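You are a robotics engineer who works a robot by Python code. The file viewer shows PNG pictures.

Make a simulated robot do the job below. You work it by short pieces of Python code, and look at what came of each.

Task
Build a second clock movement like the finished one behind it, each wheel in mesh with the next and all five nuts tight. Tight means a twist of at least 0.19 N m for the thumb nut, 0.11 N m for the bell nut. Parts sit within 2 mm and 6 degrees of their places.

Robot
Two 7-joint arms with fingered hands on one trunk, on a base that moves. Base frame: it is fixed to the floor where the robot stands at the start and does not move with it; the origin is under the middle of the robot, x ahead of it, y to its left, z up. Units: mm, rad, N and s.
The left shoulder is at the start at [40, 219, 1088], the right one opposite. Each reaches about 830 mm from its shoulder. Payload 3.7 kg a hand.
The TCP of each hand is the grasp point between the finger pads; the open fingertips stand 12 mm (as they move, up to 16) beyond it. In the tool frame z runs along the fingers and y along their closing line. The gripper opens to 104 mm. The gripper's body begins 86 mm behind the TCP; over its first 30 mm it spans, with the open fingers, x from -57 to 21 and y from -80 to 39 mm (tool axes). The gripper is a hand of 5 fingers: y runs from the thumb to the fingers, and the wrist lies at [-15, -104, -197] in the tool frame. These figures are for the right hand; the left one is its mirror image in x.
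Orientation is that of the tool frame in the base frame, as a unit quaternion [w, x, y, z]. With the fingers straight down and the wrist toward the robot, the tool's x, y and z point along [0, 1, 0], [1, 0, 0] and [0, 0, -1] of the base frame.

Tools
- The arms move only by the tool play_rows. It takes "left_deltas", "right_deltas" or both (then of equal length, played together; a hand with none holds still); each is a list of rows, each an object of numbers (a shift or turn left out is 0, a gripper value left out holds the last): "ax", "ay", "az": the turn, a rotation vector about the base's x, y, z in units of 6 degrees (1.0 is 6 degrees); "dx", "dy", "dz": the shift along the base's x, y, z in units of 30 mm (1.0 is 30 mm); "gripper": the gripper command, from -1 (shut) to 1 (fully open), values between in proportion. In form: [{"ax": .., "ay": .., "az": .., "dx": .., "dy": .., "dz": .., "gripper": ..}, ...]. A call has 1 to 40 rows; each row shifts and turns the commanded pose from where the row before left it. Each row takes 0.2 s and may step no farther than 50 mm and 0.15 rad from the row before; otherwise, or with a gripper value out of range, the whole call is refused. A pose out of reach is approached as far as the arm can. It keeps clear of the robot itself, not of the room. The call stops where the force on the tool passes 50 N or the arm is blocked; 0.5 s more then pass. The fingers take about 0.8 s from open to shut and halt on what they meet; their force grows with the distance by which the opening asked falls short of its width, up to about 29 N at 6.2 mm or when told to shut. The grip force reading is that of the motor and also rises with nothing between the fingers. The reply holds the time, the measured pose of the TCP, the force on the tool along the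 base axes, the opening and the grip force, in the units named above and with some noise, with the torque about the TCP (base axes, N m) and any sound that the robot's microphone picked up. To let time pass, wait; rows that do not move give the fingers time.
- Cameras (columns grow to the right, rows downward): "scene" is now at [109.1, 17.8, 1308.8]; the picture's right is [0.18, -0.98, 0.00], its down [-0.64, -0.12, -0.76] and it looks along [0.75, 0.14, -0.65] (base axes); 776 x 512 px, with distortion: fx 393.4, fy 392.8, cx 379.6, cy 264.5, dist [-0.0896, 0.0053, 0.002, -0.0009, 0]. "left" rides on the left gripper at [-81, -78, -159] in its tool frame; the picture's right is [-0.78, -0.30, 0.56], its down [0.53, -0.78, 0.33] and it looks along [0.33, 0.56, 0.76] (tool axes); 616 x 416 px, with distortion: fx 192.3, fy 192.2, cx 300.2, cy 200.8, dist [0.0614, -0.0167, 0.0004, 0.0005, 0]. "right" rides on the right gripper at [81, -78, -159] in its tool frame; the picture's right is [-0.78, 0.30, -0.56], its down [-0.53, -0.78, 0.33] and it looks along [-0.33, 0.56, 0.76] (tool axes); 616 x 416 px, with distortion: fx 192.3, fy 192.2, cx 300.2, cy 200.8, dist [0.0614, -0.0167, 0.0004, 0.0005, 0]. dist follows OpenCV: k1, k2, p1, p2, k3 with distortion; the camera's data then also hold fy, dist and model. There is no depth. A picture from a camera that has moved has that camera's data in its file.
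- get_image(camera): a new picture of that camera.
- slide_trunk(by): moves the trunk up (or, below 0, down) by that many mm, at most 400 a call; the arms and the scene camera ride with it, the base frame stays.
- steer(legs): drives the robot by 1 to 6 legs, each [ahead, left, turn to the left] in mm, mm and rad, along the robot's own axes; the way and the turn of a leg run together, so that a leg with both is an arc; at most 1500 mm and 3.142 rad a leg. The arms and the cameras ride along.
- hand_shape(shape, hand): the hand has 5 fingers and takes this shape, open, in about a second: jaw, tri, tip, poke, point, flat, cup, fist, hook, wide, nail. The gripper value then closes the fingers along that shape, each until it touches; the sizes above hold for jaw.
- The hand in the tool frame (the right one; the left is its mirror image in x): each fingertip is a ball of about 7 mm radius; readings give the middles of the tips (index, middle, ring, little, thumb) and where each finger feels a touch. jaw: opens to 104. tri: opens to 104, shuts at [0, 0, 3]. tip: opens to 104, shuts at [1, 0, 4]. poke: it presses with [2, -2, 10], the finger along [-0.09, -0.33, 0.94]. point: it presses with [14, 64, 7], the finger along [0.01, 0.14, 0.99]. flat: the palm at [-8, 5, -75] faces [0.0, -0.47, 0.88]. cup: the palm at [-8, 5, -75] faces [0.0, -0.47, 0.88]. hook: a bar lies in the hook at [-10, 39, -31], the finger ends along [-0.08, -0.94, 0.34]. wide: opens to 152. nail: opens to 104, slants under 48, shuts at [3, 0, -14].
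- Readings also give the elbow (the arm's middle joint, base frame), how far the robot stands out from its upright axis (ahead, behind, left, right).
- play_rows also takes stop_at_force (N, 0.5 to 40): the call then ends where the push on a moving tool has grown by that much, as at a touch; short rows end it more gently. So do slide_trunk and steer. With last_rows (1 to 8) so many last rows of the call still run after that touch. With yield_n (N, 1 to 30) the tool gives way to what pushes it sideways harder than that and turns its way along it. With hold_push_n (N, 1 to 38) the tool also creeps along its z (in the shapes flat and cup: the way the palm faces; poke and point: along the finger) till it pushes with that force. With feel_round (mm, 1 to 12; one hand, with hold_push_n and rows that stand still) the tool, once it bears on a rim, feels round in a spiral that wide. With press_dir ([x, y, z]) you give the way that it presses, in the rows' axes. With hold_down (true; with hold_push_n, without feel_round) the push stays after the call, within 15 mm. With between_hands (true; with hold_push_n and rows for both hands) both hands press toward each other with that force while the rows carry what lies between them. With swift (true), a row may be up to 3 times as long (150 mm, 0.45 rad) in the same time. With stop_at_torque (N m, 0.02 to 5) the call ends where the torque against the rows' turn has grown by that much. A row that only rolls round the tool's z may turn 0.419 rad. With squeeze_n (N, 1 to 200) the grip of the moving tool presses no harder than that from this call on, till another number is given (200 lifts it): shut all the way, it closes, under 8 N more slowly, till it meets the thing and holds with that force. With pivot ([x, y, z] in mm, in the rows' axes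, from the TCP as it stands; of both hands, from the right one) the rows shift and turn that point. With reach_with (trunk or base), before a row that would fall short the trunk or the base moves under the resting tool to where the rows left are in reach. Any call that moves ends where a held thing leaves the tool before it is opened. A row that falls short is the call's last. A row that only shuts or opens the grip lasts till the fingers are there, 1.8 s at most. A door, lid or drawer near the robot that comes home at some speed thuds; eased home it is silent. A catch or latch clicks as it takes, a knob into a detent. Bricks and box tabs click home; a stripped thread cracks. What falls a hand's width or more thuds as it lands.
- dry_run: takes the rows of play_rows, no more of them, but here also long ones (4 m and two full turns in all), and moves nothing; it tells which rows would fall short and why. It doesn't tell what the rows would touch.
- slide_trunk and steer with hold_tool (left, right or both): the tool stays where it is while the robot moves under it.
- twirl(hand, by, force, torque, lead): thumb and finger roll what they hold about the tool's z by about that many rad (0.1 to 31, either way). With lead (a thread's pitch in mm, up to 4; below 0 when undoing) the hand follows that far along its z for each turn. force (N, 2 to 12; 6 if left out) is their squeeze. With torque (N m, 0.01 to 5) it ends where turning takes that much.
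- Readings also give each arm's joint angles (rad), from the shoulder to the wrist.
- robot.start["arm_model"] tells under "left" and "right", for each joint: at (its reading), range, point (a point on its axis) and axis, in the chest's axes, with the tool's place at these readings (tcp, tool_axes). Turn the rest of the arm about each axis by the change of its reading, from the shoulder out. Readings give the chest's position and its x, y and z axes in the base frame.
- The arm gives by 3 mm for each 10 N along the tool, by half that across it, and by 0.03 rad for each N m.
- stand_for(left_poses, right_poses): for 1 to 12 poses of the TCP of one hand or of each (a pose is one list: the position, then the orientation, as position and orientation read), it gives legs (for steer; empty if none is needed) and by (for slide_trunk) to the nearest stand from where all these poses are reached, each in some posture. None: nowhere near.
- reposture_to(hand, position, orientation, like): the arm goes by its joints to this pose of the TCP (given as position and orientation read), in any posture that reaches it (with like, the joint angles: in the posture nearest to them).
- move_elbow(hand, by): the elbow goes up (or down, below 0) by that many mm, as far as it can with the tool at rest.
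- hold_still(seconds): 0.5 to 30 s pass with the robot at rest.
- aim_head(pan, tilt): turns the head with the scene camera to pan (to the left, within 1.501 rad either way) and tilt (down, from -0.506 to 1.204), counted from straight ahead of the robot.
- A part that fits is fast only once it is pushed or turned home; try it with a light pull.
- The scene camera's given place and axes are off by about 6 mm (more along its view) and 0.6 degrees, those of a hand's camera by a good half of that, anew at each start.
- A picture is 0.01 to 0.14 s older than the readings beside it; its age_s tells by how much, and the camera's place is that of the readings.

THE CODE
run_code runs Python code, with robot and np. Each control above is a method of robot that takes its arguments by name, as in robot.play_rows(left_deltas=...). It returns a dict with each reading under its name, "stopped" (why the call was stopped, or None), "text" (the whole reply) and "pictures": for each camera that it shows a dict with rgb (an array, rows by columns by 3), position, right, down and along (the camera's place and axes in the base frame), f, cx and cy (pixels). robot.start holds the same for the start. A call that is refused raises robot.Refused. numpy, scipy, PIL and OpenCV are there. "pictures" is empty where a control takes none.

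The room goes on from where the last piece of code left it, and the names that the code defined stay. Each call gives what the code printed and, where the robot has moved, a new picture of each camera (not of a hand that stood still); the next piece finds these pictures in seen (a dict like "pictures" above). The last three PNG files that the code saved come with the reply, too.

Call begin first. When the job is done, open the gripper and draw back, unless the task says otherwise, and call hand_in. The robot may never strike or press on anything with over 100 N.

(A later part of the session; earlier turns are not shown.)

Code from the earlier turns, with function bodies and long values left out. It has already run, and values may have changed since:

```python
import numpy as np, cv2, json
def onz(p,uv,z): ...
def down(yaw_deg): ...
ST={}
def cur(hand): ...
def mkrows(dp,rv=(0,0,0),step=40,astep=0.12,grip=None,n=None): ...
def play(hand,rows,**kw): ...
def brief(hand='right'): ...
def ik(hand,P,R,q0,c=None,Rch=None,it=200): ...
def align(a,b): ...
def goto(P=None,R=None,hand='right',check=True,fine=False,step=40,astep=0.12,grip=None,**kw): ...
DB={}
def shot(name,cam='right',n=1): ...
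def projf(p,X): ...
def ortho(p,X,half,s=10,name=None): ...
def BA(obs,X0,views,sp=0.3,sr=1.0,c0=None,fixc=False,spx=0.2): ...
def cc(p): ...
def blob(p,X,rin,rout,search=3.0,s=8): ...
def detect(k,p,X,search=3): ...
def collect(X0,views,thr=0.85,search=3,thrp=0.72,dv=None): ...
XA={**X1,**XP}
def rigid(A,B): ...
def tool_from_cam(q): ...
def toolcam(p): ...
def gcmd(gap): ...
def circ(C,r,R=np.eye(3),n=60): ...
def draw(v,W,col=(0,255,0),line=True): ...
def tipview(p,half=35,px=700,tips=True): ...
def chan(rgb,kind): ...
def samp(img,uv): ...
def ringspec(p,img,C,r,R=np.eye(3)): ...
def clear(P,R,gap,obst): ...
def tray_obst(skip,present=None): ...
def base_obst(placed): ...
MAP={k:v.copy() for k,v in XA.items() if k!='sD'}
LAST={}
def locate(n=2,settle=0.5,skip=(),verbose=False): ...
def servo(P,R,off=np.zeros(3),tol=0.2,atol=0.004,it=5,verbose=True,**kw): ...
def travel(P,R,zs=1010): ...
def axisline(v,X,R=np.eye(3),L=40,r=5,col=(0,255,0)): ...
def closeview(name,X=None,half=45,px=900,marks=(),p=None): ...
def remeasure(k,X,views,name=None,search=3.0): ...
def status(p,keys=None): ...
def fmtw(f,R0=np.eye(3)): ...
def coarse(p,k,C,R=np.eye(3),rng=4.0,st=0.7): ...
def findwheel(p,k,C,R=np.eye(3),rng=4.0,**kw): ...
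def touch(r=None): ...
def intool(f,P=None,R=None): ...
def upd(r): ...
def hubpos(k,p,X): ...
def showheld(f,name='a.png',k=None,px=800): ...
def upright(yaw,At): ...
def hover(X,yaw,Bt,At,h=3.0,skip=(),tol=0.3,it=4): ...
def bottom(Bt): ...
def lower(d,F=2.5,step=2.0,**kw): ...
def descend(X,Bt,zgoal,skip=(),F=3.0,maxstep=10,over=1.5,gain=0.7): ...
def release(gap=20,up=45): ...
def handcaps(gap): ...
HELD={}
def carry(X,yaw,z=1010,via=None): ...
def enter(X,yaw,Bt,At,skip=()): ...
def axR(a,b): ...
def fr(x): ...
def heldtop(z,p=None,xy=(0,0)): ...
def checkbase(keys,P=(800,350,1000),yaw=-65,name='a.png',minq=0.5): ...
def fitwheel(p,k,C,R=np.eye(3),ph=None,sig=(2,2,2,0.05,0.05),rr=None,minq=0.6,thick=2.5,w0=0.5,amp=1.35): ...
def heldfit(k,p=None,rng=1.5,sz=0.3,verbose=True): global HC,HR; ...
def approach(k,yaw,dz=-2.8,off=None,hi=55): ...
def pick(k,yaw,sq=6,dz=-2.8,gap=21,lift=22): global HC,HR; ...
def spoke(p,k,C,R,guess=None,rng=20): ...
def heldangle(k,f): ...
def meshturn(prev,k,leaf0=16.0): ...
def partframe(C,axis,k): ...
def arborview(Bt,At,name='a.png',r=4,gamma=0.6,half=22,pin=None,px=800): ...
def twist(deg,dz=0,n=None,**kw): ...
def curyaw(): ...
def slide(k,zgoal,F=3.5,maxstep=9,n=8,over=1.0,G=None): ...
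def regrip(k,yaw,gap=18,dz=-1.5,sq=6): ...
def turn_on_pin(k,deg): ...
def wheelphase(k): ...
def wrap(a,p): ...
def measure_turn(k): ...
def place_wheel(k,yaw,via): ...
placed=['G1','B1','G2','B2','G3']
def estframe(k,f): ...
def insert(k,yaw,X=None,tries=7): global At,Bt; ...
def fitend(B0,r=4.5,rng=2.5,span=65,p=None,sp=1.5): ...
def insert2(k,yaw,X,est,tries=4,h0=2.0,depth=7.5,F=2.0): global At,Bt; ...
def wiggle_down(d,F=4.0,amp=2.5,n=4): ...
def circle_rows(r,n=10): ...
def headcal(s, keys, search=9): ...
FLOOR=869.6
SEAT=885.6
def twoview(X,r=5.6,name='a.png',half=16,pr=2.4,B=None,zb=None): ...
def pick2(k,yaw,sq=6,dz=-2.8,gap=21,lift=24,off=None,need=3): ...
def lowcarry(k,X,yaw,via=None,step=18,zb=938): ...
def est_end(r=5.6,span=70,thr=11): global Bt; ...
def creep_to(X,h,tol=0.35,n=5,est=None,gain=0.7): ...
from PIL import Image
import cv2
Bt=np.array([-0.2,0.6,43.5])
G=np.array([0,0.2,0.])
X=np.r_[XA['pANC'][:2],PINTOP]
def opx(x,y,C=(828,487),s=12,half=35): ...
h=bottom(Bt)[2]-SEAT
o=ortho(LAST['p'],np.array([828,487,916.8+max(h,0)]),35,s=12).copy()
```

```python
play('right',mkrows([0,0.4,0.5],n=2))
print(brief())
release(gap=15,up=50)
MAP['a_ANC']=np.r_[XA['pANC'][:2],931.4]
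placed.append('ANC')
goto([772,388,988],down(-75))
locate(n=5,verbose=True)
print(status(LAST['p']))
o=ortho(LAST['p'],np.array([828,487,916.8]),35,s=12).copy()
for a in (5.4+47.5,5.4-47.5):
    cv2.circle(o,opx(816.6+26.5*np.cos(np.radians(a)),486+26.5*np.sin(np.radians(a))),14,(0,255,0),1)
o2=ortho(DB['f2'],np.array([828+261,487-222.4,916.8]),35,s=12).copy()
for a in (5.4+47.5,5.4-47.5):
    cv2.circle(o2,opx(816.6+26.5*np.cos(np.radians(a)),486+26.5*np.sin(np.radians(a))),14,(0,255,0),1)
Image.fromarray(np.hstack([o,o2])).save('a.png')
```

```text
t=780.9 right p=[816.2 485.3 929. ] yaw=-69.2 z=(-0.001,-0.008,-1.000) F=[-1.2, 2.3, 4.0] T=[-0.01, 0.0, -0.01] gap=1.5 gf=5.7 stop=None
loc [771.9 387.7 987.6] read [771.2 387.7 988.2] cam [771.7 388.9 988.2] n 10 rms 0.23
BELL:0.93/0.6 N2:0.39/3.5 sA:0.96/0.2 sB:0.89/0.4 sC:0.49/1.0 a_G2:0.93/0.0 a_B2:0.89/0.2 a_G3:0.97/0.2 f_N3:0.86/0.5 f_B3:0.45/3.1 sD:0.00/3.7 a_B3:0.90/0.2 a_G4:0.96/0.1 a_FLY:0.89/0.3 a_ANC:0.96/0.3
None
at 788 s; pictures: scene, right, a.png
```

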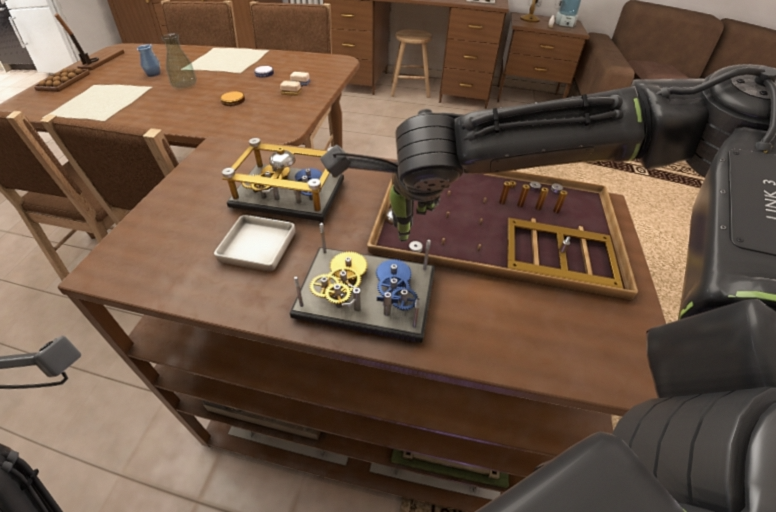

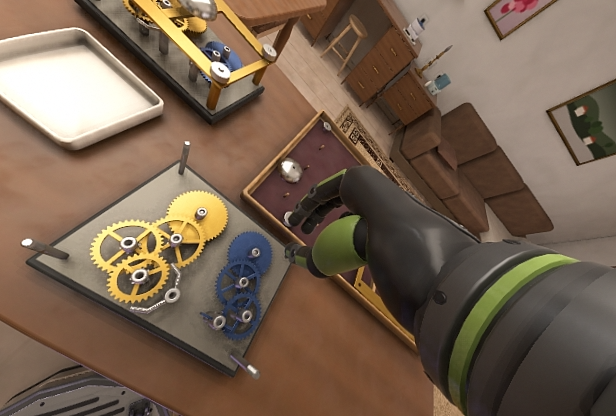

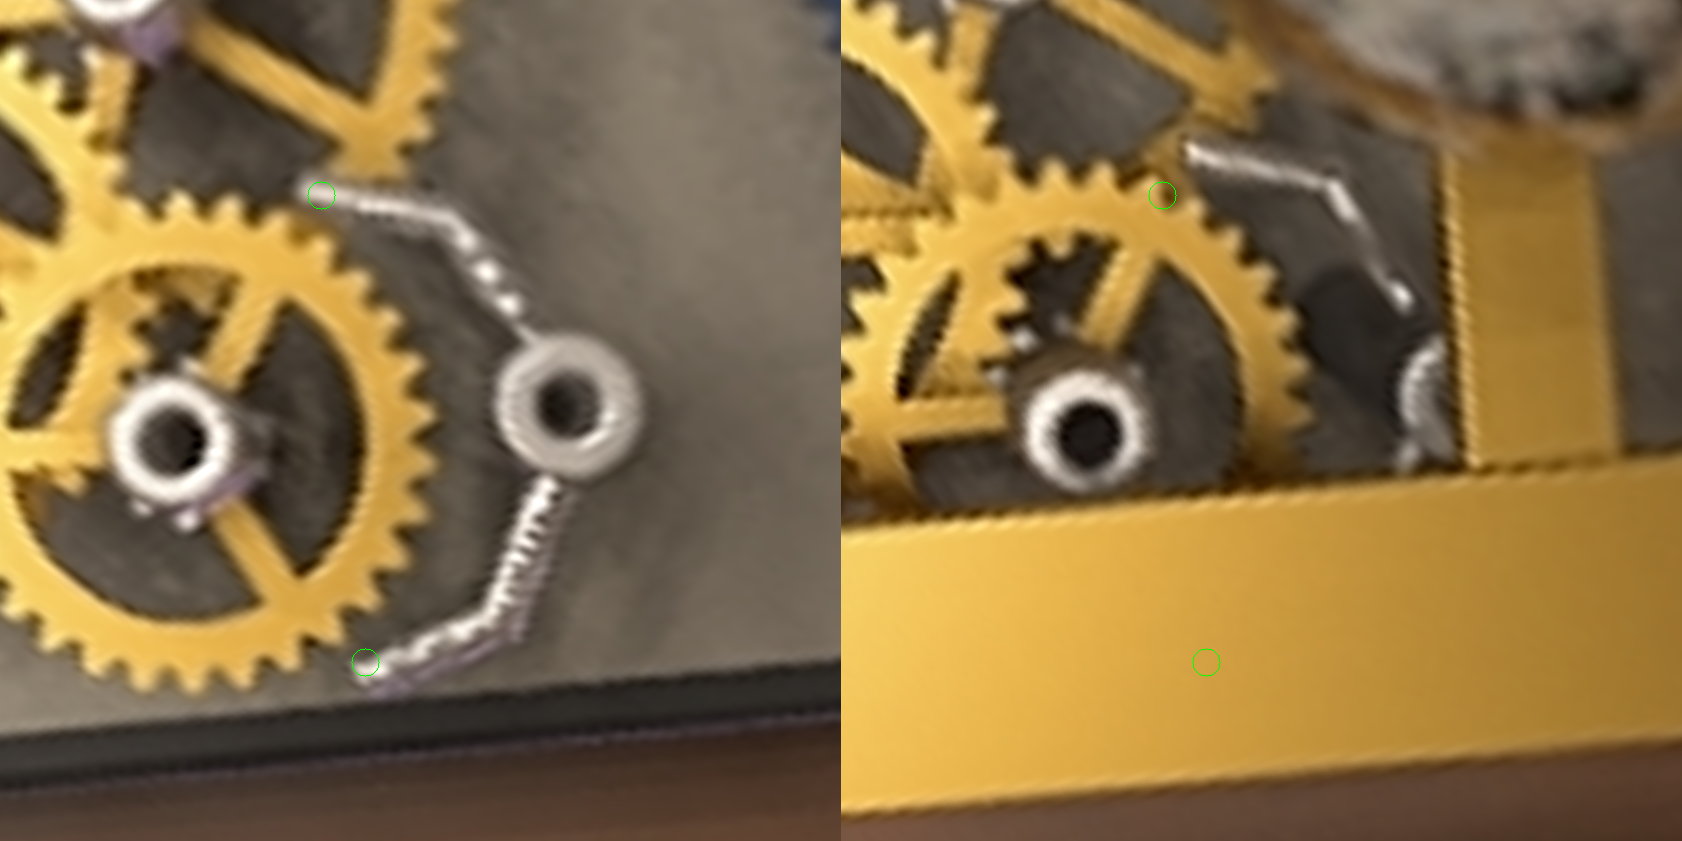

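```python
print(ST.keys())
for k in ('P1','P2','P3','P4'):
    print(k,[(yaw,np.round(clear(XA[k]+[0,0,-4],down(yaw),24,tray_obst(k))[0],1)) for yaw in (-100,-90,-75,-60)])
q0=np.array(ST['right_joints']) if 'right_joints' in ST else None
print(q0)
print(robot.start['arm_model']['right'])
```

```text
dict_keys(['stopped', 'text', 'time', 'left_position', 'left_orientation', 'left_ft_force', 'left_mean force', 'left_ft_torque', 'left_finger_gap', 'left_finger_force', 'left_shape', 'left_fingertips', 'left_joint angles', 'left_elbow', 'right_position', 'right_orientation', 'right_ft_force', 'right_mean force', 'right_ft_torque', 'right_finger_gap', 'right_finger_force', 'right_shape', 'right_fingertips', 'right_joint angles', 'right_elbow', 'trunk travel left (down, up)', 'robot x, y, heading', 'stands out', 'chest position', 'chest axes', 'head pan, tilt', 'left hand out of reach, approached as far as the arm can', "left joints allow a turn about the tool's z of", 'the left forearm leant on something, up to 21 N', 'stops so far', 'stopped (left hand)', 'the left forearm leant on something, up to 7 N', "right joints allow a turn about the tool's z of", 'stopped in row 4 (right hand)', 'stopped in row 1 (right hand)', 'stopped in row 8 (right hand)', 'stopped in row 3 (right hand)', 'stopped in row 2 (right hand)', 'stopped in row 6 (right hand)', 'stopped in row 5 (right hand)'])
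P1 [(-100, np.float64(17.0)), (-90, np.float64(20.7)), (-75, np.float64(23.4)), (-60, np.float64(21.4))]
P2 [(-100, np.float64(17.1)), (-90, np.float64(20.8)), (-75, np.float64(18.4)), (-60, np.float64(12.4))]
P3 [(-100, np.float64(17.2)), (-90, np.float64(20.8)), (-75, np.float64(18.3)), (-60, np.float64(12.2))]
P4 [(-100, np.float64(25.6)), (-90, np.float64(24.0)), (-75, np.float64(18.5)), (-60, np.float64(12.4))]
None
{'at': [2.42112, 0.48555, -1.80362, 1.68529, 1.738, -1.41668, 1.16675], 'range': [[-1.15192, 2.96706], [-0.40143, 2.56563], [-2.56563, 2.56563], [0.03491, 2.51327], [-2.86234, 2.86234], [-2.00713, 2.00713], [-3.00197, 3.00197]], 'point': [[38.9, -152.0, -4.3], [38.9, -220.5, -4.3], [94.4, -265.0, 58.9], [233.3, -351.6, 210.3], [283.7, -273.8, 234.5], [364.0, -93.0, 257.1], [397.1, -92.9, 213.2]], 'axis': [[0.0, -1.0, -0.0013], [0.7521, 0.0008, -0.659], [0.5829, -0.4675, 0.6646], [-0.6609, 0.2031, 0.7225], [0.4031, 0.9081, 0.1134], [0.7342, -0.3948, 0.5523], [0.6017, 0.0016, -0.7987]], 'slides': [False, False, False, False, False, False, False], 'tcp': [468.4, -77.6, 59.9], 'tool_axes': [[0.0005, 1.0, 0.0023], [1.0, -0.0005, -0.0001], [-0.0001, 0.0023, -1.0]]}
at 788 s; pictures: none, as the robot has not moved
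```

```python
q0=np.array(ST['right_joint angles']);print(np.round(q0,2))
RNG=np.array(robot.start['arm_model']['right']['range'])
r=ik('right',np.array([916,384,1005.]),down(-70),q0)
print(r)
```

```text
[ 2.   1.  -2.1  2.1  1.  -1.3  1.7]
(array([ 1.9,  0.6, -2. ,  1.6,  1.2, -1.2,  1.6]), 0.00010164595917081236)
at 788 s; pictures: none, as the robot has not moved
```

```python
np.set_printoptions(precision=2,suppress=True)
for s in ('sA','sB','sC','sD'):
    for yaw in (-85,-65,-45,-20):
        out=[]
        for z in (1008,932):
            q,e=ik('right',np.r_[XA[s][:2],z],down(yaw),q0)
            m=np.minimum(q-RNG[:,0],RNG[:,1]-q)
            out.append((round(e,2),round(float(m.min()),2),int(m.argmin())))
        print(s,yaw,out,np.round(clear(np.r_[XA[s][:2],932.3],down(yaw),22,[o for o in base_obst(placed)])[0],1))
print(base_obst(placed))
np.set_printoptions(precision=1,suppress=True)
```

```text
Traceback (most recent call last):
  File "code120", line 9, in <module>
    print(s,yaw,out,np.round(clear(np.r_[XA[s][:2],932.3],down(yaw),22,[o for o in base_obst(placed)])[0],1))
                             ~~~~~^^^^^^^^^^^^^^^^^^^^^^^^^^^^^^^^^^^^^^^^^^^^^^^^^^^^^^^^^^^^^^^^^^^^
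  File "code35", line 16, in clear
    for n,(x,y,zt,r) in obst.items():
                        ^^^^^^^^^^
AttributeError: 'list' object has no attribute 'items'
at 788 s; pictures: none, as the robot has not moved
```

```python
print(base_obst(placed))
for s in ('sA','sB','sC','sD'):
    for yaw in (-85,-65,-45,-20):
        out=[]
        for z in (1008,932):
            q,e=ik('right',np.r_[XA[s][:2],z],down(yaw),q0)
            m=np.minimum(q-RNG[:,0],RNG[:,1]-q)
            out.append((round(float(e),2),round(float(m.min()),2),int(m.argmin())))
        ob={k:v for k,v in base_obst(placed).items() if k!=s}
        print(s,yaw,out,clear(np.r_[XA[s][:2],932.3],down(yaw),22,ob))
np.set_printoptions(precision=1,suppress=True)
```

```text
{'sA': (np.float64(916.4317510088556), np.float64(383.752878947674), 956, 3), 'sB': (np.float64(904.5595456800966), np.float64(509.2566307536263), 956, 3), 'sC': (np.float64(731.1956215107373), np.float64(366.71732446751474), 956, 3), 'sD': (np.float64(719.3234161819782), np.float64(492.2210762734671), 956, 3), 'G1': (np.float64(858.8078993751931), np.float64(411.52290796321984), np.float64(914.5304172293706), 5), 'B1': (np.float64(779.3193405294111), np.float64(404.0142134829555), np.float64(914.2216868395541), 5), 'G2': (np.float64(853.2547290764345), np.float64(449.48070676266593), np.float64(920.4857383075453), 5), 'B2': (np.float64(769.5556638271422), np.float64(439.3181855155933), np.float64(920.6527820773897), 5), 'G3': (np.float64(875.2514064060068), np.float64(476.02517697533017), np.float64(926.6290438966272), 5), 'B3': (np.float64(746.4184045865969), np.float64(462.21818886716756), np.float64(926.3739384302265), 5), 'G4': (np.float64(847.4060153764351), np.float64(488.89616386417515), np.float64(932.794677475745), 5), 'FLY':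 (np.float64(768.2673449123506), np.float64(480.7378270891661), np.float64(932.6617492230545), 5), 'ANC': (np.float64(816.5784602674129), np.float64(485.9624393926812), np.float64(931.3844247640639), 5)}
sA -85 [(0.0, 0.58, 2), (0.0, 0.53, 2)] (np.float64(46.23184829968524), 'G1')
sA -65 [(0.0, 0.57, 2), (0.0, 0.51, 2)] (np.float64(40.1179986583156), 'G1')
sA -45 [(0.0, 0.56, 2), (0.0, 0.49, 2)] (np.float64(35.20096139539598), 'G1')
sA -20 [(0.0, 0.56, 2), (0.0, 0.44, 2)] (np.float64(33.562028262332014), 'G1')
sB -85 [(0.0, 0.4, 5), (0.0, 0.46, 5)] (np.float64(13.434649904347898), 'G3')
sB -65 [(0.0, 0.55, 3), (0.0, 0.54, 2)] (np.float64(19.659968679434915), 'G3')
sB -45 [(0.0, 0.5, 3), (0.0, 0.51, 2)] (np.float64(26.414012522559112), 'G3')
sB -20 [(0.0, 0.53, 3), (0.0, 0.47, 2)] (np.float64(28.9459598596549), 'G3')
sC -85 [(0.0, 0.45, 3), (0.0, 0.41, 2)] (np.float64(42.87054185516997), 'B1')
sC -65 [(0.0, 0.42, 3), (0.0, 0.39, 2)] (np.float64(49.177223742039615), 'B1')
sC -45 [(0.0, 0.45, 2), (0.0, 0.36, 2)] (np.float64(42.47722676127086), 'B1')
sC -20 [(0.0, 0.44, 2), (0.0, 0.31, 2)] (np.float64(35.255795997562686), 'B1')
sD -85 [(0.0, 0.06, 3), (0.0, 0.08, 3)] (np.float64(7.570340951124013), 'B3')
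sD -65 [(0.01, 0.02, 3), (0.0, 0.04, 3)] (np.float64(6.490462038106398), 'B3')
sD -45 [(0.0, 0.03, 3), (0.0, 0.05, 3)] (np.float64(8.808312814896436), 'B3')
sD -20 [(0.0, 0.13, 3), (0.0, 0.15, 3)] (np.float64(6.6790411639536575), 'B3')
at 788 s; pictures: none, as the robot has not moved
```

```python
r=pick2('P1',-82,sq=7,dz=-3.5,gap=25,lift=24)
print(r); print(brief()); print(HELD)
```

```text
seen [0.2 0. ] 0.89
seen again [0.6 0. ] 0.74
between fingers [0.7 0.1] 0.75 part in tool [-0.29, -0.1, -4.08] None
t=803.7 right p=[611.6  97.9 917.3] yaw=-82.1 z=(-0.002,-0.000,-1.000) F=[0.6, 0.1, -0.2] T=[-0.02, 0.0, -0.03] gap=3.2 gf=4.8 stop=None [[5.5, 4.7, 3.9], [-6.2, 6.5, 5.3], None, None, [0.3, -6.9, 2.1]]
t=805.8 right p=[612.1  97.9 942.3] yaw=-82.1 z=(-0.004,0.002,-1.000) F=[1.2, 0.0, -2.1] T=[-0.01, 0.0, 0.01] gap=3.0 gf=5.0 stop=None [[5.3, 5.0, 4.6], [-6.7, 6.2, 4.9], None, None, [-0.3, -5.9, 3.3]]
True
t=806.4 right p=[612.1  97.9 942.3] yaw=-82.1 z=(-0.004,0.002,-1.000) F=[-0.2, 0.6, -1.2] T=[0.03, 0.01, -0.03] gap=3.0 gf=5.4 stop=None
{'k': 'P1', 'top': array([ 0.1,  0. , -3.9]), 'Rpick': array([[ 1. ,  0.1, -0. ],
       [ 0.1, -1. ,  0. ],
       [-0. , -0. , -1. ]]), 'f': None, 'ph_tray': np.float64(9.01628779358842)}
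at 806 s; pictures: scene, right
```

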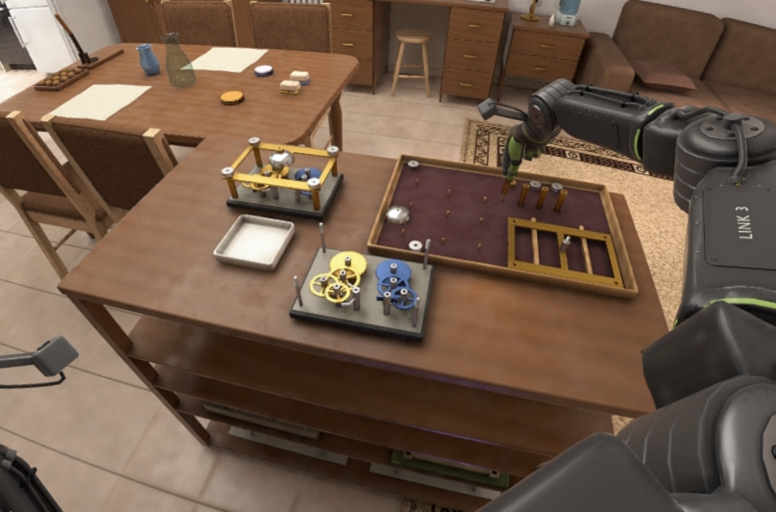

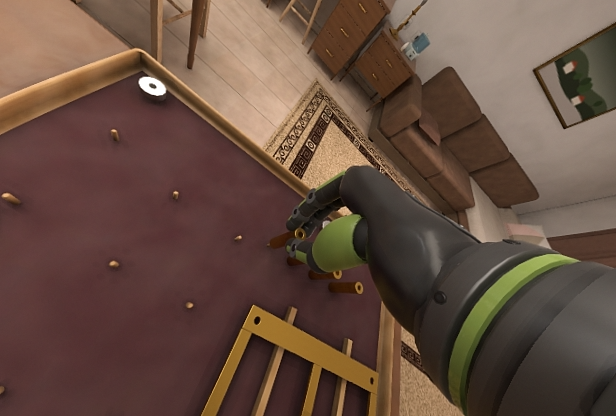

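```python
LP=920.5-FLOOR
Bt=np.array([0,0,HELD['top'][2]+LP]);At=np.array([0,0,1.]);G=np.zeros(3)
def carry_pillar(s,yaw,via,meas):
    P,R=cur('right')
    ok=goto([P[0],P[1],935+Bt[2]],R,step=12)
    ok=ok and goto([via[0],via[1],935+Bt[2]],down(yaw),step=18,astep=0.05)
    ok=ok and goto([via[0],via[1],964+Bt[2]],down(yaw),step=12)
    ok=ok and goto([meas[0],meas[1],964+Bt[2]],down(yaw),step=15)
    print(ok,brief(),touch())
carry_pillar('sA',-70,(880,330),(903,412))
locate(n=6,verbose=True)
B1_,sc=fitend(Bt,r=7,rng=3,span=70);print(B1_,sc)
T1_=heldtop(HELD['top'][2]);print(T1_)
arborview(B1_,At,r=7,half=30)
```

```text
True t=816.2 right p=[ 901.7  410.8 1012. ] yaw=-69.9 z=(-0.003,0.004,-1.000) F=[0.0, -0.2, -0.4] T=[0.02, -0.01, 0.04] gap=2.8 gf=6.7 stop=None [[5.2, 5.0, 4.2], [-5.8, 6.1, 4.0], None, None, [0.0, -5.4, 2.5]]
loc [ 901.9  411.2 1011.4] read [ 901.6  410.8 1012.1] cam [ 902.4  411.7 1011.7] n 11 rms 0.20
[ 2.1 -0.6 47. ] 25.272190727445174
(array([-1. , -0.2, -3.9]), 0.7477063536643982)
at 817 s; pictures: scene, right, a.png
```

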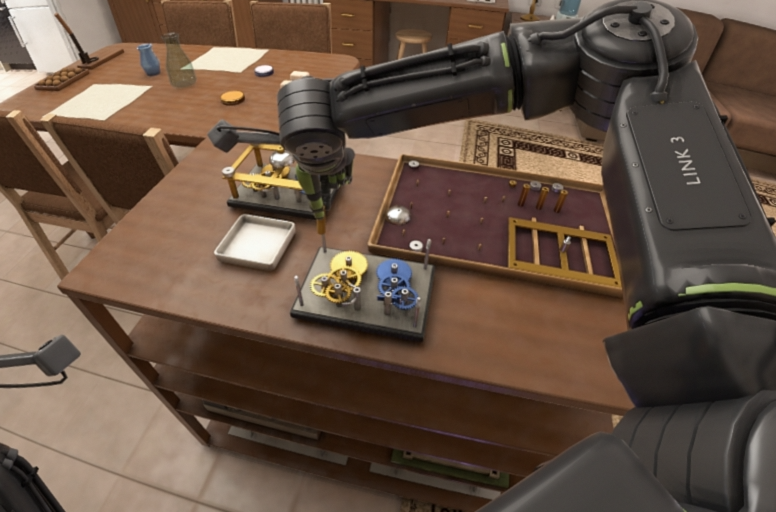

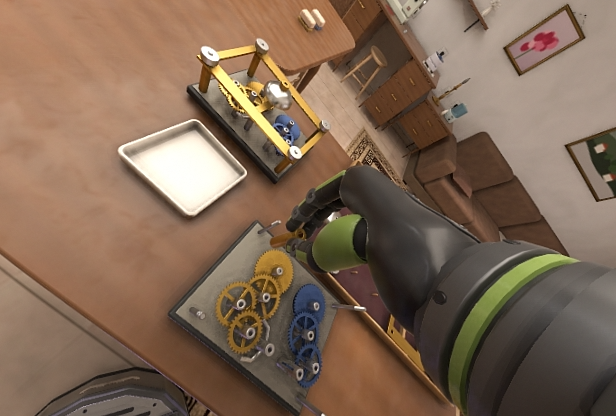

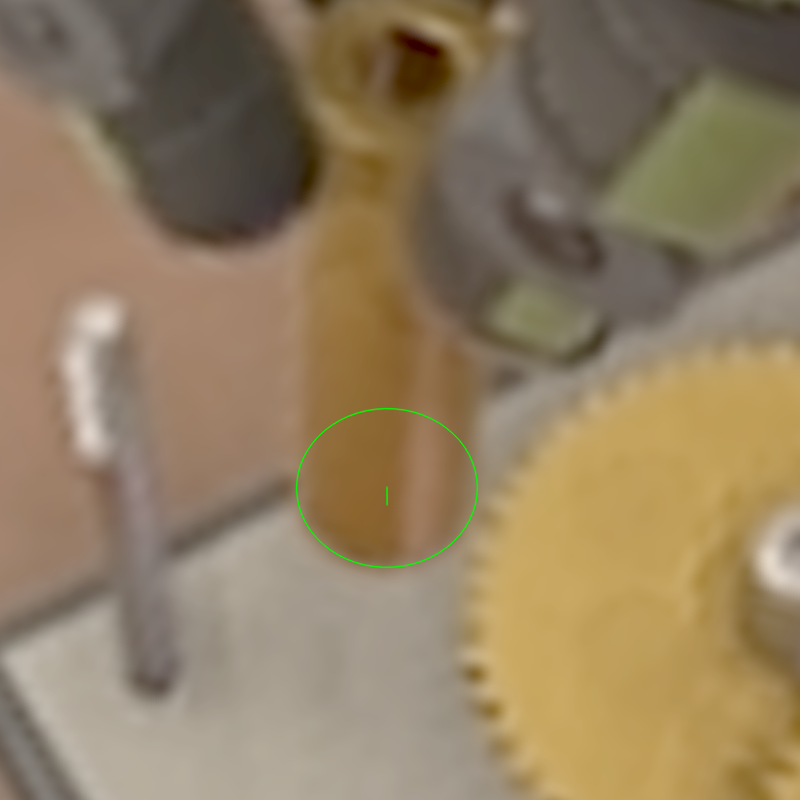

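```python
for r_ in (6.2,6.5,6.8,7.0,7.3):
    print(r_,fitend(Bt,r=r_,rng=3.5,span=88))
Bt=B1_.copy(); Tt=np.r_[-0.6,-0.1,HELD['top'][2]]
At=(Bt-Tt)/np.linalg.norm(Bt-Tt); G=Tt+At*(4-Tt[2])
print(At,G)
X=np.r_[XA['sA'][:2],955.8]
MAP.pop('sA',None)
hover(X,-70,Bt,At,h=6)
creep_to(X,2.2)
print(brief(),touch())
twoview(X,r=7,pr=3,half=18)
```

```text
6.2 (array([ 2.8, -1.3, 47. ]), np.float64(24.395169001347625))
6.5 (array([ 2.5, -1.1, 47. ]), np.float64(23.972158971732792))
6.8 (array([ 2.2, -1.1, 47. ]), np.float64(22.882091945584417))
7.0 (array([ 2. , -1.1, 47. ]), np.float64(21.82822366448592))
7.3 (array([ 1.6, -1.3, 47. ]), np.float64(20.018529457007983))
[ 0.1 -0.   1. ] [-0.2 -0.2  4. ]
STOP stopped in row 17 (right hand): the arm was blocked (hand on something outside); the commanded pose is now the measured one
hover [21.29, 20.06, 33.63] 0
t=841.2 right p=[895.6 380.3 985.5] yaw=-61.7 z=(0.883,0.469,0.029) F=[22.8, 19.4, 30.9] T=[-0.07, 4.27, -2.56] gap=2.3 gf=6.9 stop=None [[6.1, 6.2, 3.7], [-5.3, 6.9, 5.4], None, None, [1.4, -4.1, 4.0]]
right dirs [[0.13, -0.99], [-0.89, -0.45]] px/mm 22.22222222222222 est bottom-pin [21.3 20.  33.6] []
at 842 s; hardest force stop 52 N; hardest press of base, trunk or arm so far: 52 N; pictures: scene, right, left, a.png
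```

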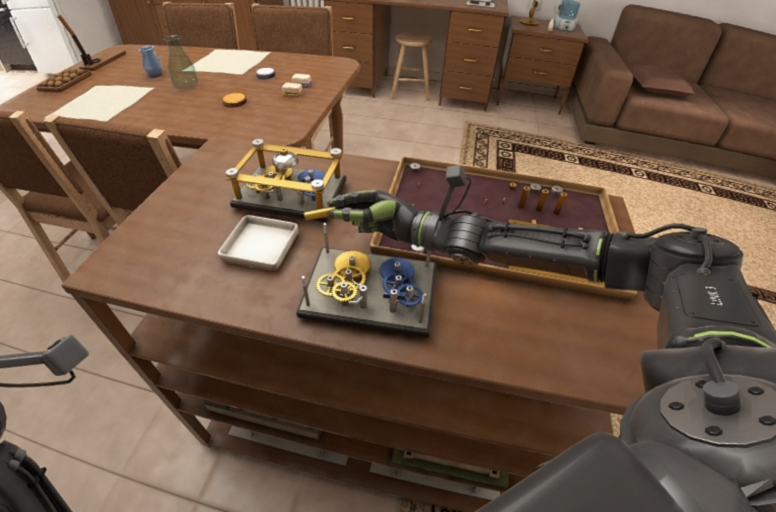

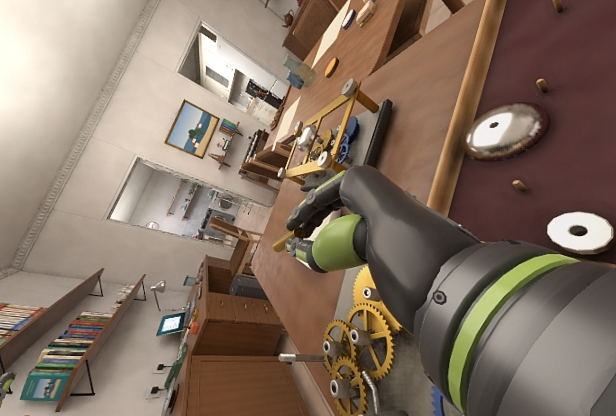

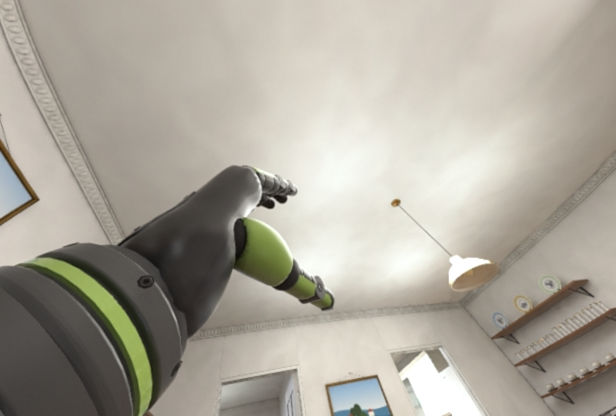

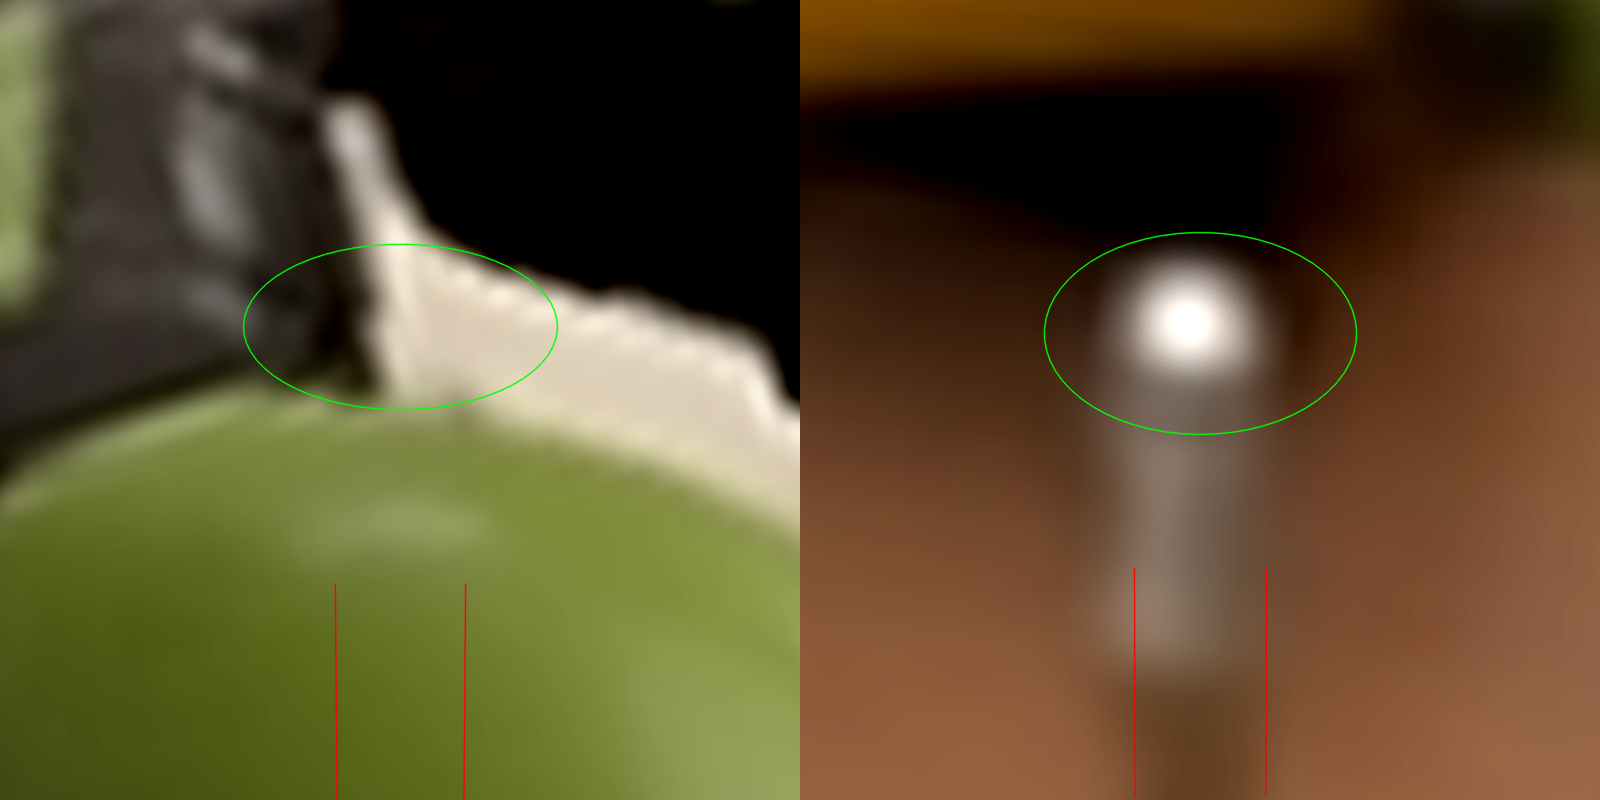

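```python
print(upright(-70,At), At, align(At,np.array([0,0,1.])))
play('right',mkrows([3,3,12],n=3))
print(brief(),touch())
if np.linalg.norm(ST['right_ft_force'])<15:
    play('right',mkrows([0,0,70],n=6),stop_at_force=8)
print(brief(),touch())
print(ST['text'])
```

```text
[[-0.8  0.7  0. ]
 [-0.7 -0.8  0. ]
 [ 0.1 -0.   1. ]] [ 0.1 -0.   1. ] [[ 1.   0.  -0.1]
 [ 0.   1.   0. ]
 [ 0.1 -0.   1. ]]
t=842.6 right p=[895.  377.6 984.6] yaw=-62.5 z=(0.890,0.454,0.038) F=[17.7, 16.9, 20.7] T=[0.21, 2.91, -2.49] gap=2.3 gf=7.4 stop=None [[6.2, 6.1, 4.7], [-4.4, 6.6, 4.8], None, None, [1.4, -4.4, 3.9]]
t=842.6 right p=[895.  377.6 984.6] yaw=-62.5 z=(0.890,0.454,0.038) F=[17.7, 16.9, 20.7] T=[0.21, 2.91, -2.49] gap=2.3 gf=7.4 stop=None [[6.2, 6.1, 4.7], [-4.4, 6.6, 4.8], None, None, [1.4, -4.4, 3.9]]
time: 842.6
left_position: [1106.3, 741.9, 1277.1]
left_orientation: [0.738, 0.545, 0.187, 0.352]
left_ft_force: [0.8, -0.4, 0.3]
left_ft_torque: [0.0, -0.01, 0.01]
left_finger_gap: 103.9
left_finger_force: 0.0
left_shape: jaw
left_fingertips: [[-5.9, 58.1, 3.0], [11.2, 59.2, 4.0], [28.6, 59.8, -0.1], [43.6, 56.9, -19.0], [0.5, -59.1, 2.0]]
left_joint angles: [0.257, -0.026, 0.009, 2.3, -1.595, 0.117, 1.482]
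left_elbow: [870.8, 974.6, 884.5]
right_position: [895.0, 377.6, 984.6]
right_orientation: [-0.244, 0.688, 0.087, 0.678]
right_ft_force: [17.7, 16.9, 20.7]
right_ft_torque: [0.21, 2.91, -2.49]
right_finger_gap: 2.3
right_finger_force: 7.4
right_shape: tri
right_fingertips: [[8.9, 8.9, 5.5], [-9.4, 10.0, 5.1], [-25.2, -4.1, -64.9], [-37.6, -6.0, -70.1], [1.1, -10.6, 2.3]]
right_touch: [[6.2, 6.1, 4.7], [-4.4, 6.6, 4.8], -, -, [1.4, -4.4, 3.9]]
right_joint angles: [0.836, 1.066, -1.253, 1.574, 0.754, 0.271, 2.231]
right_elbow: [399.1, 459.1, 1077.6]
right joints allow a turn about the tool's z of: [0.524, -1.396]
trunk travel left (down, up): [-423.0, 48.0]
robot x, y, heading: [624.2, 924.1, -0.791]
stands out: [617.0, 329.0, 303.0, 532.0]
chest position: [641.2, 944.4, 1188.5]
chest axes: [[0.7052, -0.709, 0.0005], [0.7088, 0.705, -0.023], [0.0159, 0.0165, 0.9997]]
head pan, tilt: [-0.48, 0.827]
hardest press of base, trunk or arm so far: 52 N
stops so far: 6, the hardest at 52 N
at 843 s; hardest press of base, trunk or arm so far: 52 N; pictures: scene
```

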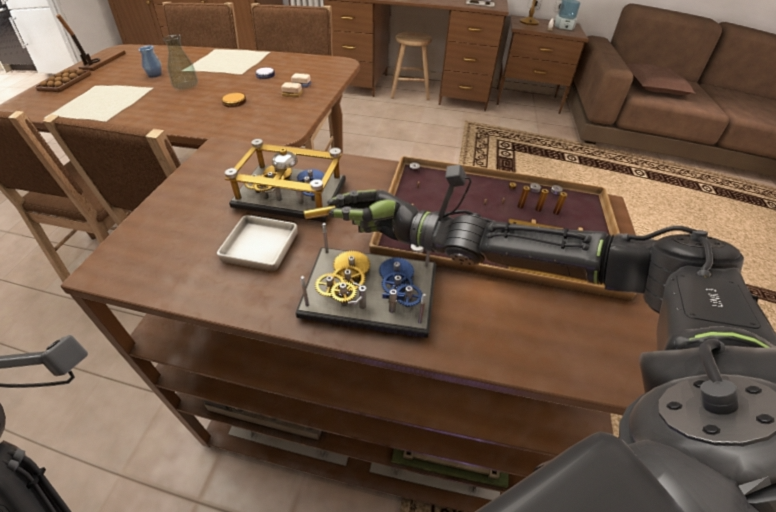

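```python
for i in range(8):
    F=np.array(ST['right_ft_force'])
    if np.linalg.norm(F)<3: break
    d=F/np.linalg.norm(F)*6+np.array([0,0,3.])
    play('right',mkrows(d,n=2))
    print(brief())
if np.linalg.norm(ST['right_ft_force'])<4:
    play('right',mkrows([0,0,70],n=6),stop_at_force=8)
print(brief(),touch())
```

```text
t=843.5 right p=[894.3 378.4 989.4] yaw=-62.1 z=(0.888,0.455,0.058) F=[9.4, 14.8, 15.0] T=[0.27, 2.01, -2.15] gap=2.3 gf=7.2 stop=None
t=844.4 right p=[892.1 379.1 993.7] yaw=-61.2 z=(0.881,0.466,0.078) F=[3.4, 10.6, 7.7] T=[0.31, 1.07, -1.59] gap=2.3 gf=7.2 stop=None
t=845.2 right p=[890.8 380.4 997.6] yaw=-59.7 z=(0.868,0.488,0.090) F=[-0.5, 1.0, 1.5] T=[0.03, 0.39, -0.26] gap=2.3 gf=6.4 stop=None
t=849.2 right p=[ 891.7  380.6 1065.8] yaw=-58.6 z=(0.858,0.504,0.099) F=[0.2, 0.0, -0.8] T=[-0.02, -0.01, 0.01] gap=2.3 gf=6.7 stop=None [[5.2, 6.1, 4.0], [-4.6, 7.3, 5.3], None, None, [1.2, -5.4, 3.8]]
at 849 s; hardest press of base, trunk or arm so far: 52 N; pictures: scene, right
```

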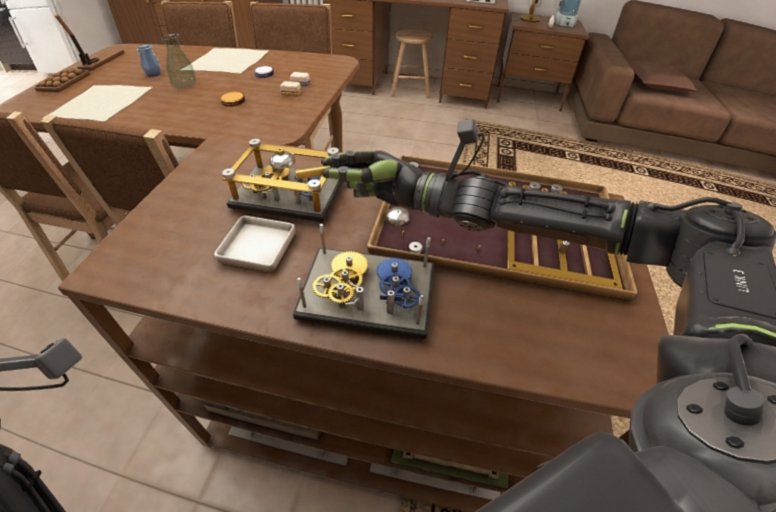

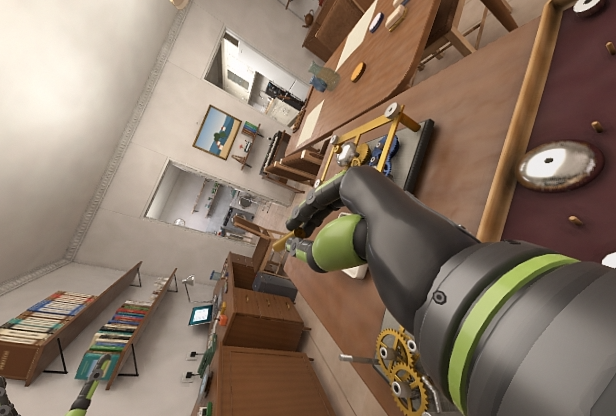

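```python
_up0=upright
def upright(yaw,At):
    At=np.array(At,float)
    if At[2]>0: At=-At
    R=_up0(yaw,At)
    assert R[2,2]<-0.98, 'upright: bad orientation'
    return R
print(np.round(upright(-70,At),3), upright(-70,At)@At)
ok=goto([885,370,1066],down(-70),step=15,astep=0.06)
print(ok,brief(),touch())
print(ST['right_joint angles'],ST['right_elbow'])
```

```text
[[ 0.9  0.3 -0. ]
 [ 0.3 -0.9 -0. ]
 [-0.1  0.  -1. ]] [-0.  0. -1.]
True t=855.3 right p=[ 886.   369.5 1065.5] yaw=-70.2 z=(-0.005,-0.005,-1.000) F=[0.4, 0.4, -0.7] T=[-0.02, -0.03, 0.02] gap=2.3 gf=7.0 stop=None [[5.8, 6.0, 4.3], [-4.9, 6.9, 4.8], None, None, [0.3, -4.1, 4.0]]
[2.154, 0.628, -2.18, 1.656, 1.363, -1.176, 1.482] [536.1, 458.6, 1326.6]
at 855 s; hardest press of base, trunk or arm so far: 52 N; pictures: scene, right
```

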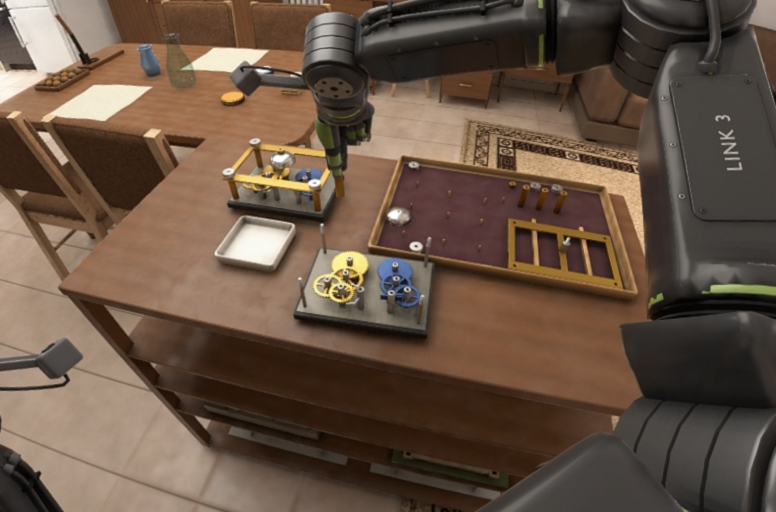

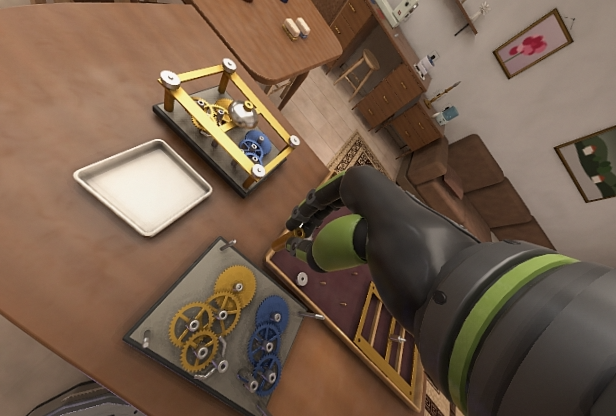

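```python
ok=goto([775,335,1016],down(-72),step=18,astep=0.06)
print(ok,brief(),touch())
upd(robot.hold_still(seconds=0.6))
p=shot('tmp','right',4)
pc=cc(p)
o=ortho(pc,np.array([818,438,925.]),125,s=5).copy()
for k in MAP:
    if k.startswith('a_') or k.startswith('s'):
        W=onz(pc,projf(pc,MAP[k]),925.) if True else None
        W=np.ravel(W)
        cv2.circle(o,opx(W[0],W[1],(818,438),5,125),8,(0,255,0),1)
Image.fromarray(o).save('a.png')
```

```text
True t=857.5 right p=[ 775.8  335.4 1015.9] yaw=-71.7 z=(0.001,0.004,-1.000) F=[-0.4, -0.6, -0.9] T=[0.01, -0.01, 0.02] gap=2.3 gf=6.8 stop=None [[6.1, 5.5, 4.1], [-5.1, 6.6, 4.3], None, None, [1.0, -5.0, 4.1]]
Traceback (most recent call last):
  File "code128", line 9, in <module>
    W=onz(pc,projf(pc,MAP[k]),925.) if True else None
      ~~~^^^^^^^^^^^^^^^^^^^^^^^^^^
  File "code2", line 19, in onz
    o,v=ray(p,uv); return o+v*(z-o[2])/v[2]
        ~~~^^^^^^
  File "code2", line 11, in ray
    n=cv2.undistortPointsIter(np.array([[uv]],float),K,d,None,None,(cv2.TERM_CRITERIA_COUNT|cv2.TERM_CRITERIA_EPS,100,1e-10))[0,0]
      ~~~~~~~~~~~~~~~~~~~~~~~^^^^^^^^^^^^^^^^^^^^^^^^^^^^^^^^^^^^^^^^^^^^^^^^^^^^^^^^^^^^^^^^^^^^^^^^^^^^^^^^^^^^^^^^^^^^^^^^
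cv2.error: OpenCV(4.12.0) /io/opencv/modules/core/src/matrix_transform.cpp:181: error: (-215:Assertion failed) _src.dims() <= 2 && esz <= 32 in function 'transpose'
at 858 s; hardest press of base, trunk or arm so far: 52 N; pictures: scene, right
```

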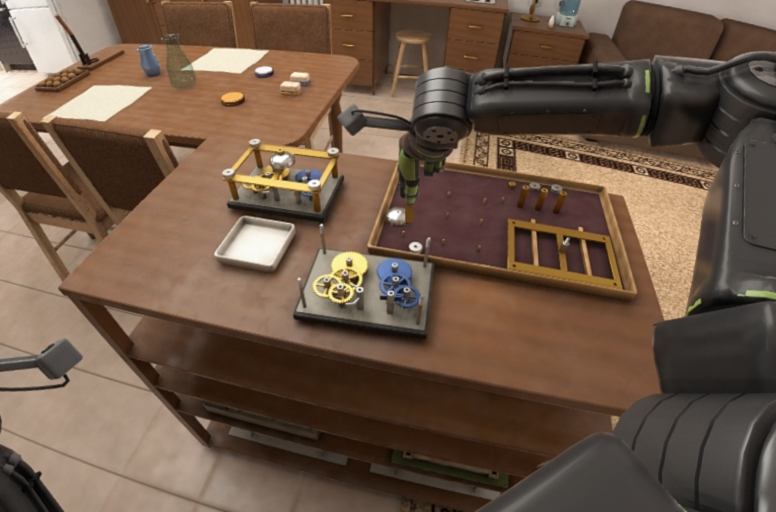

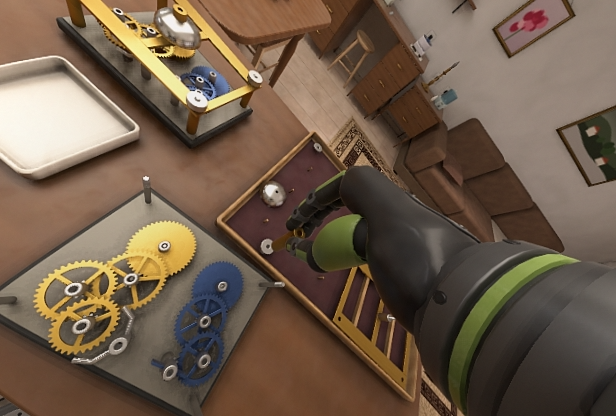

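```python
o=ortho(pc,np.array([818,438,925.]),125,s=5).copy()
for k in MAP:
    if k.startswith('a_') or k.startswith('s'):
        W=onz(pc,np.ravel(projf(pc,MAP[k])),925.)
        cv2.circle(o,opx(W[0],W[1],(818,438),5,125),8,(0,255,0),1)
Image.fromarray(o).save('a.png')
print(status(pc))
```

```text
BELL:0.97/1.1 N2:0.95/1.5 sC:0.00/5.0 a_G2:0.90/3.0 a_B2:0.59/3.7 a_G3:0.96/2.9 f_NB:0.96/1.5 f_N3:0.84/1.2 f_B2:0.97/1.4 f_B3:0.86/2.0 a_B3:0.49/1.1 a_G4:0.95/4.1 a_FLY:0.32/2.7 a_ANC:0.00/4.4
None
at 858 s; hardest press of base, trunk or arm so far: 52 N; pictures: a.png
```

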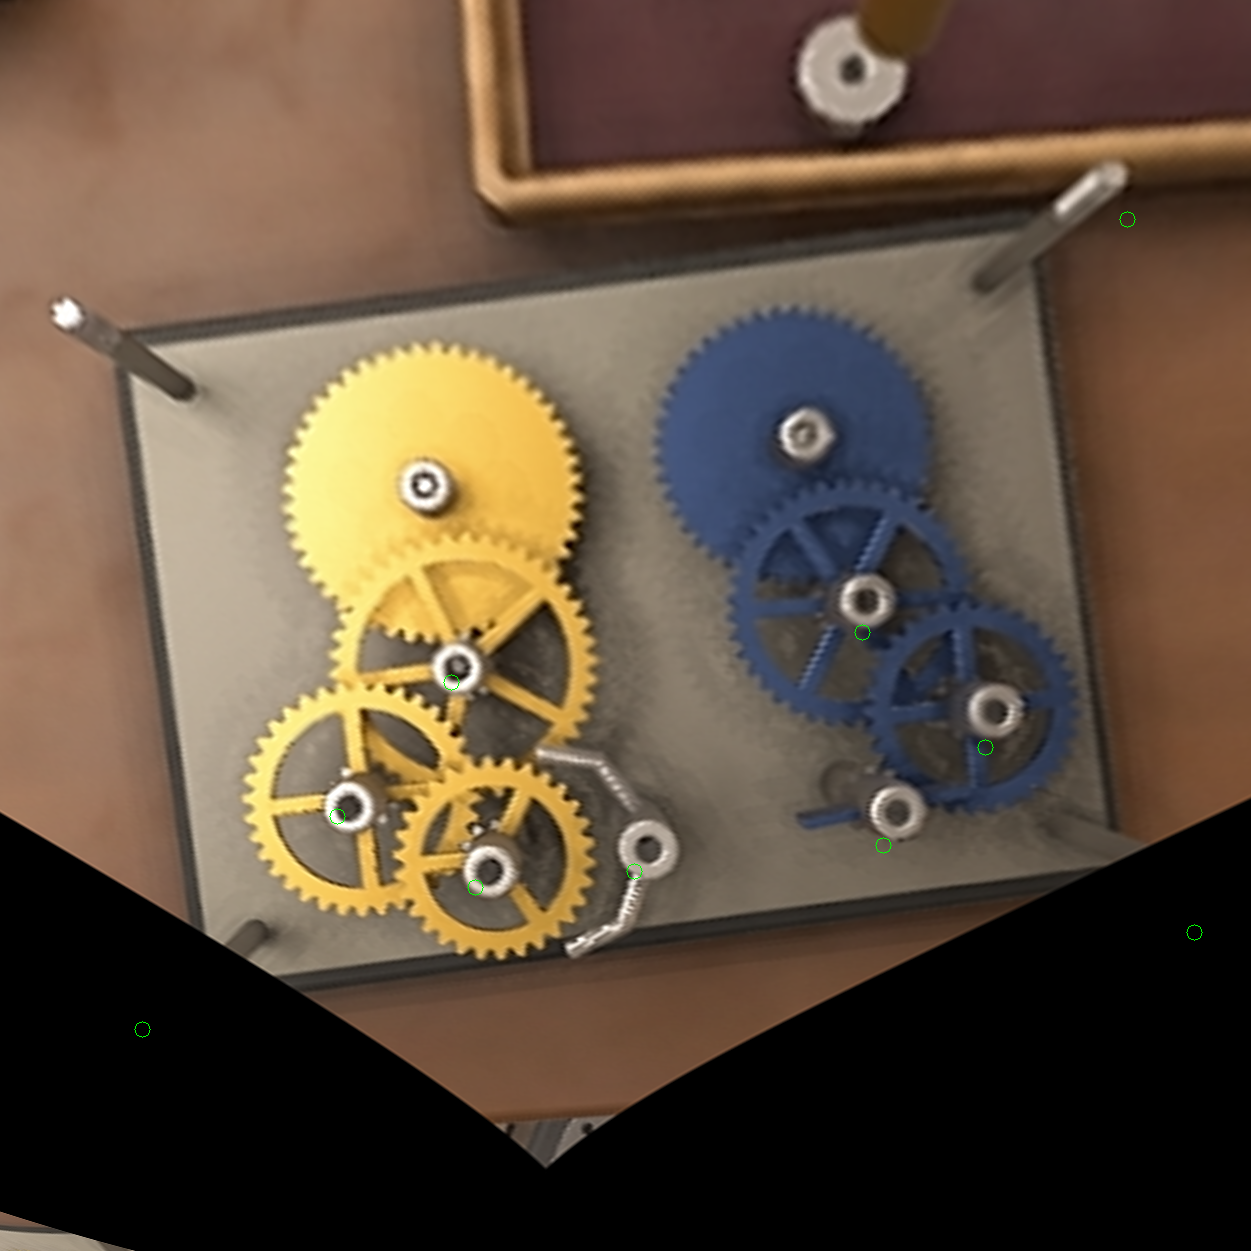

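```python
from scipy.optimize import least_squares
PLK=[k for k in XA if k[0] in 'ps' and k not in ('P1','P2','P3','P4')]
XA0={k:v.copy() for k,v in XA.items()}
PC0=np.array([817.9,438.0])
REF={}   # plate features in the original pose
for k in ('G2','G3','G4','B2','B3','FLY','ANC'): REF['a_'+k]=MAP['a_'+k].copy()
for k in ('sA','sB','sC','sD'): REF[k]=np.r_[XA[k][:2],955.8]
def ptf(Xo,t):
    c,s_=np.cos(t[2]),np.sin(t[2]); d=Xo[:2]-PC0
    return np.r_[PC0+t[:2]+np.array([c*d[0]-s_*d[1],s_*d[0]+c*d[1]]),Xo[2]]
print(detect('BELL',pc,MAP['BELL'],3))
t0=np.array([-1.0,-4.5,np.radians(2.1)])
for k in REF:
    try:
        d=detect(k,pc,ptf(REF[k],t0),3); print(k,d and (np.round(d[0]-ptf(REF[k],t0),2),round(d[1],2)))
    except Exception as e: print(k,'err',e)
for k in ('BELL','N2','f_NB','f_N3','f_B2','f_B3'):
    d=detect(k,pc,MAP[k],3); print(k,d and (np.round(d[0]-MAP[k],2),round(d[1],2)))
```

```text
(array([276.4, 191.4]), 0.9717967510223389, array([820.6, 223.1, 885.5]))
a_G2 err operands could not be broadcast together with shapes (2,) (3,) 
a_G3 err operands could not be broadcast together with shapes (2,) (3,) 
a_G4 err operands could not be broadcast together with shapes (2,) (3,) 
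a_B2 err operands could not be broadcast together with shapes (2,) (3,) 
a_B3 err operands could not be broadcast together with shapes (2,) (3,) 
a_FLY err operands could not be broadcast together with shapes (2,) (3,) 
a_ANC err operands could not be broadcast together with shapes (2,) (3,) 
sA err operands could not be broadcast together with shapes (2,) (3,) 
sB err operands could not be broadcast together with shapes (2,) (3,) 
sC err operands could not be broadcast together with shapes (2,) (3,) 
sD err operands could not be broadcast together with shapes (2,) (3,) 
Traceback (most recent call last):
  File "code130", line 18, in <module>
    d=detect(k,pc,MAP[k],3); print(k,d and (np.round(d[0]-MAP[k],2),round(d[1],2)))
                                                     ~~~~^~~~~~~
ValueError: operands could not be broadcast together with shapes (2,) (3,)
at 858 s; hardest press of base, trunk or arm so far: 52 N; pictures: none, as the robot has not moved
```

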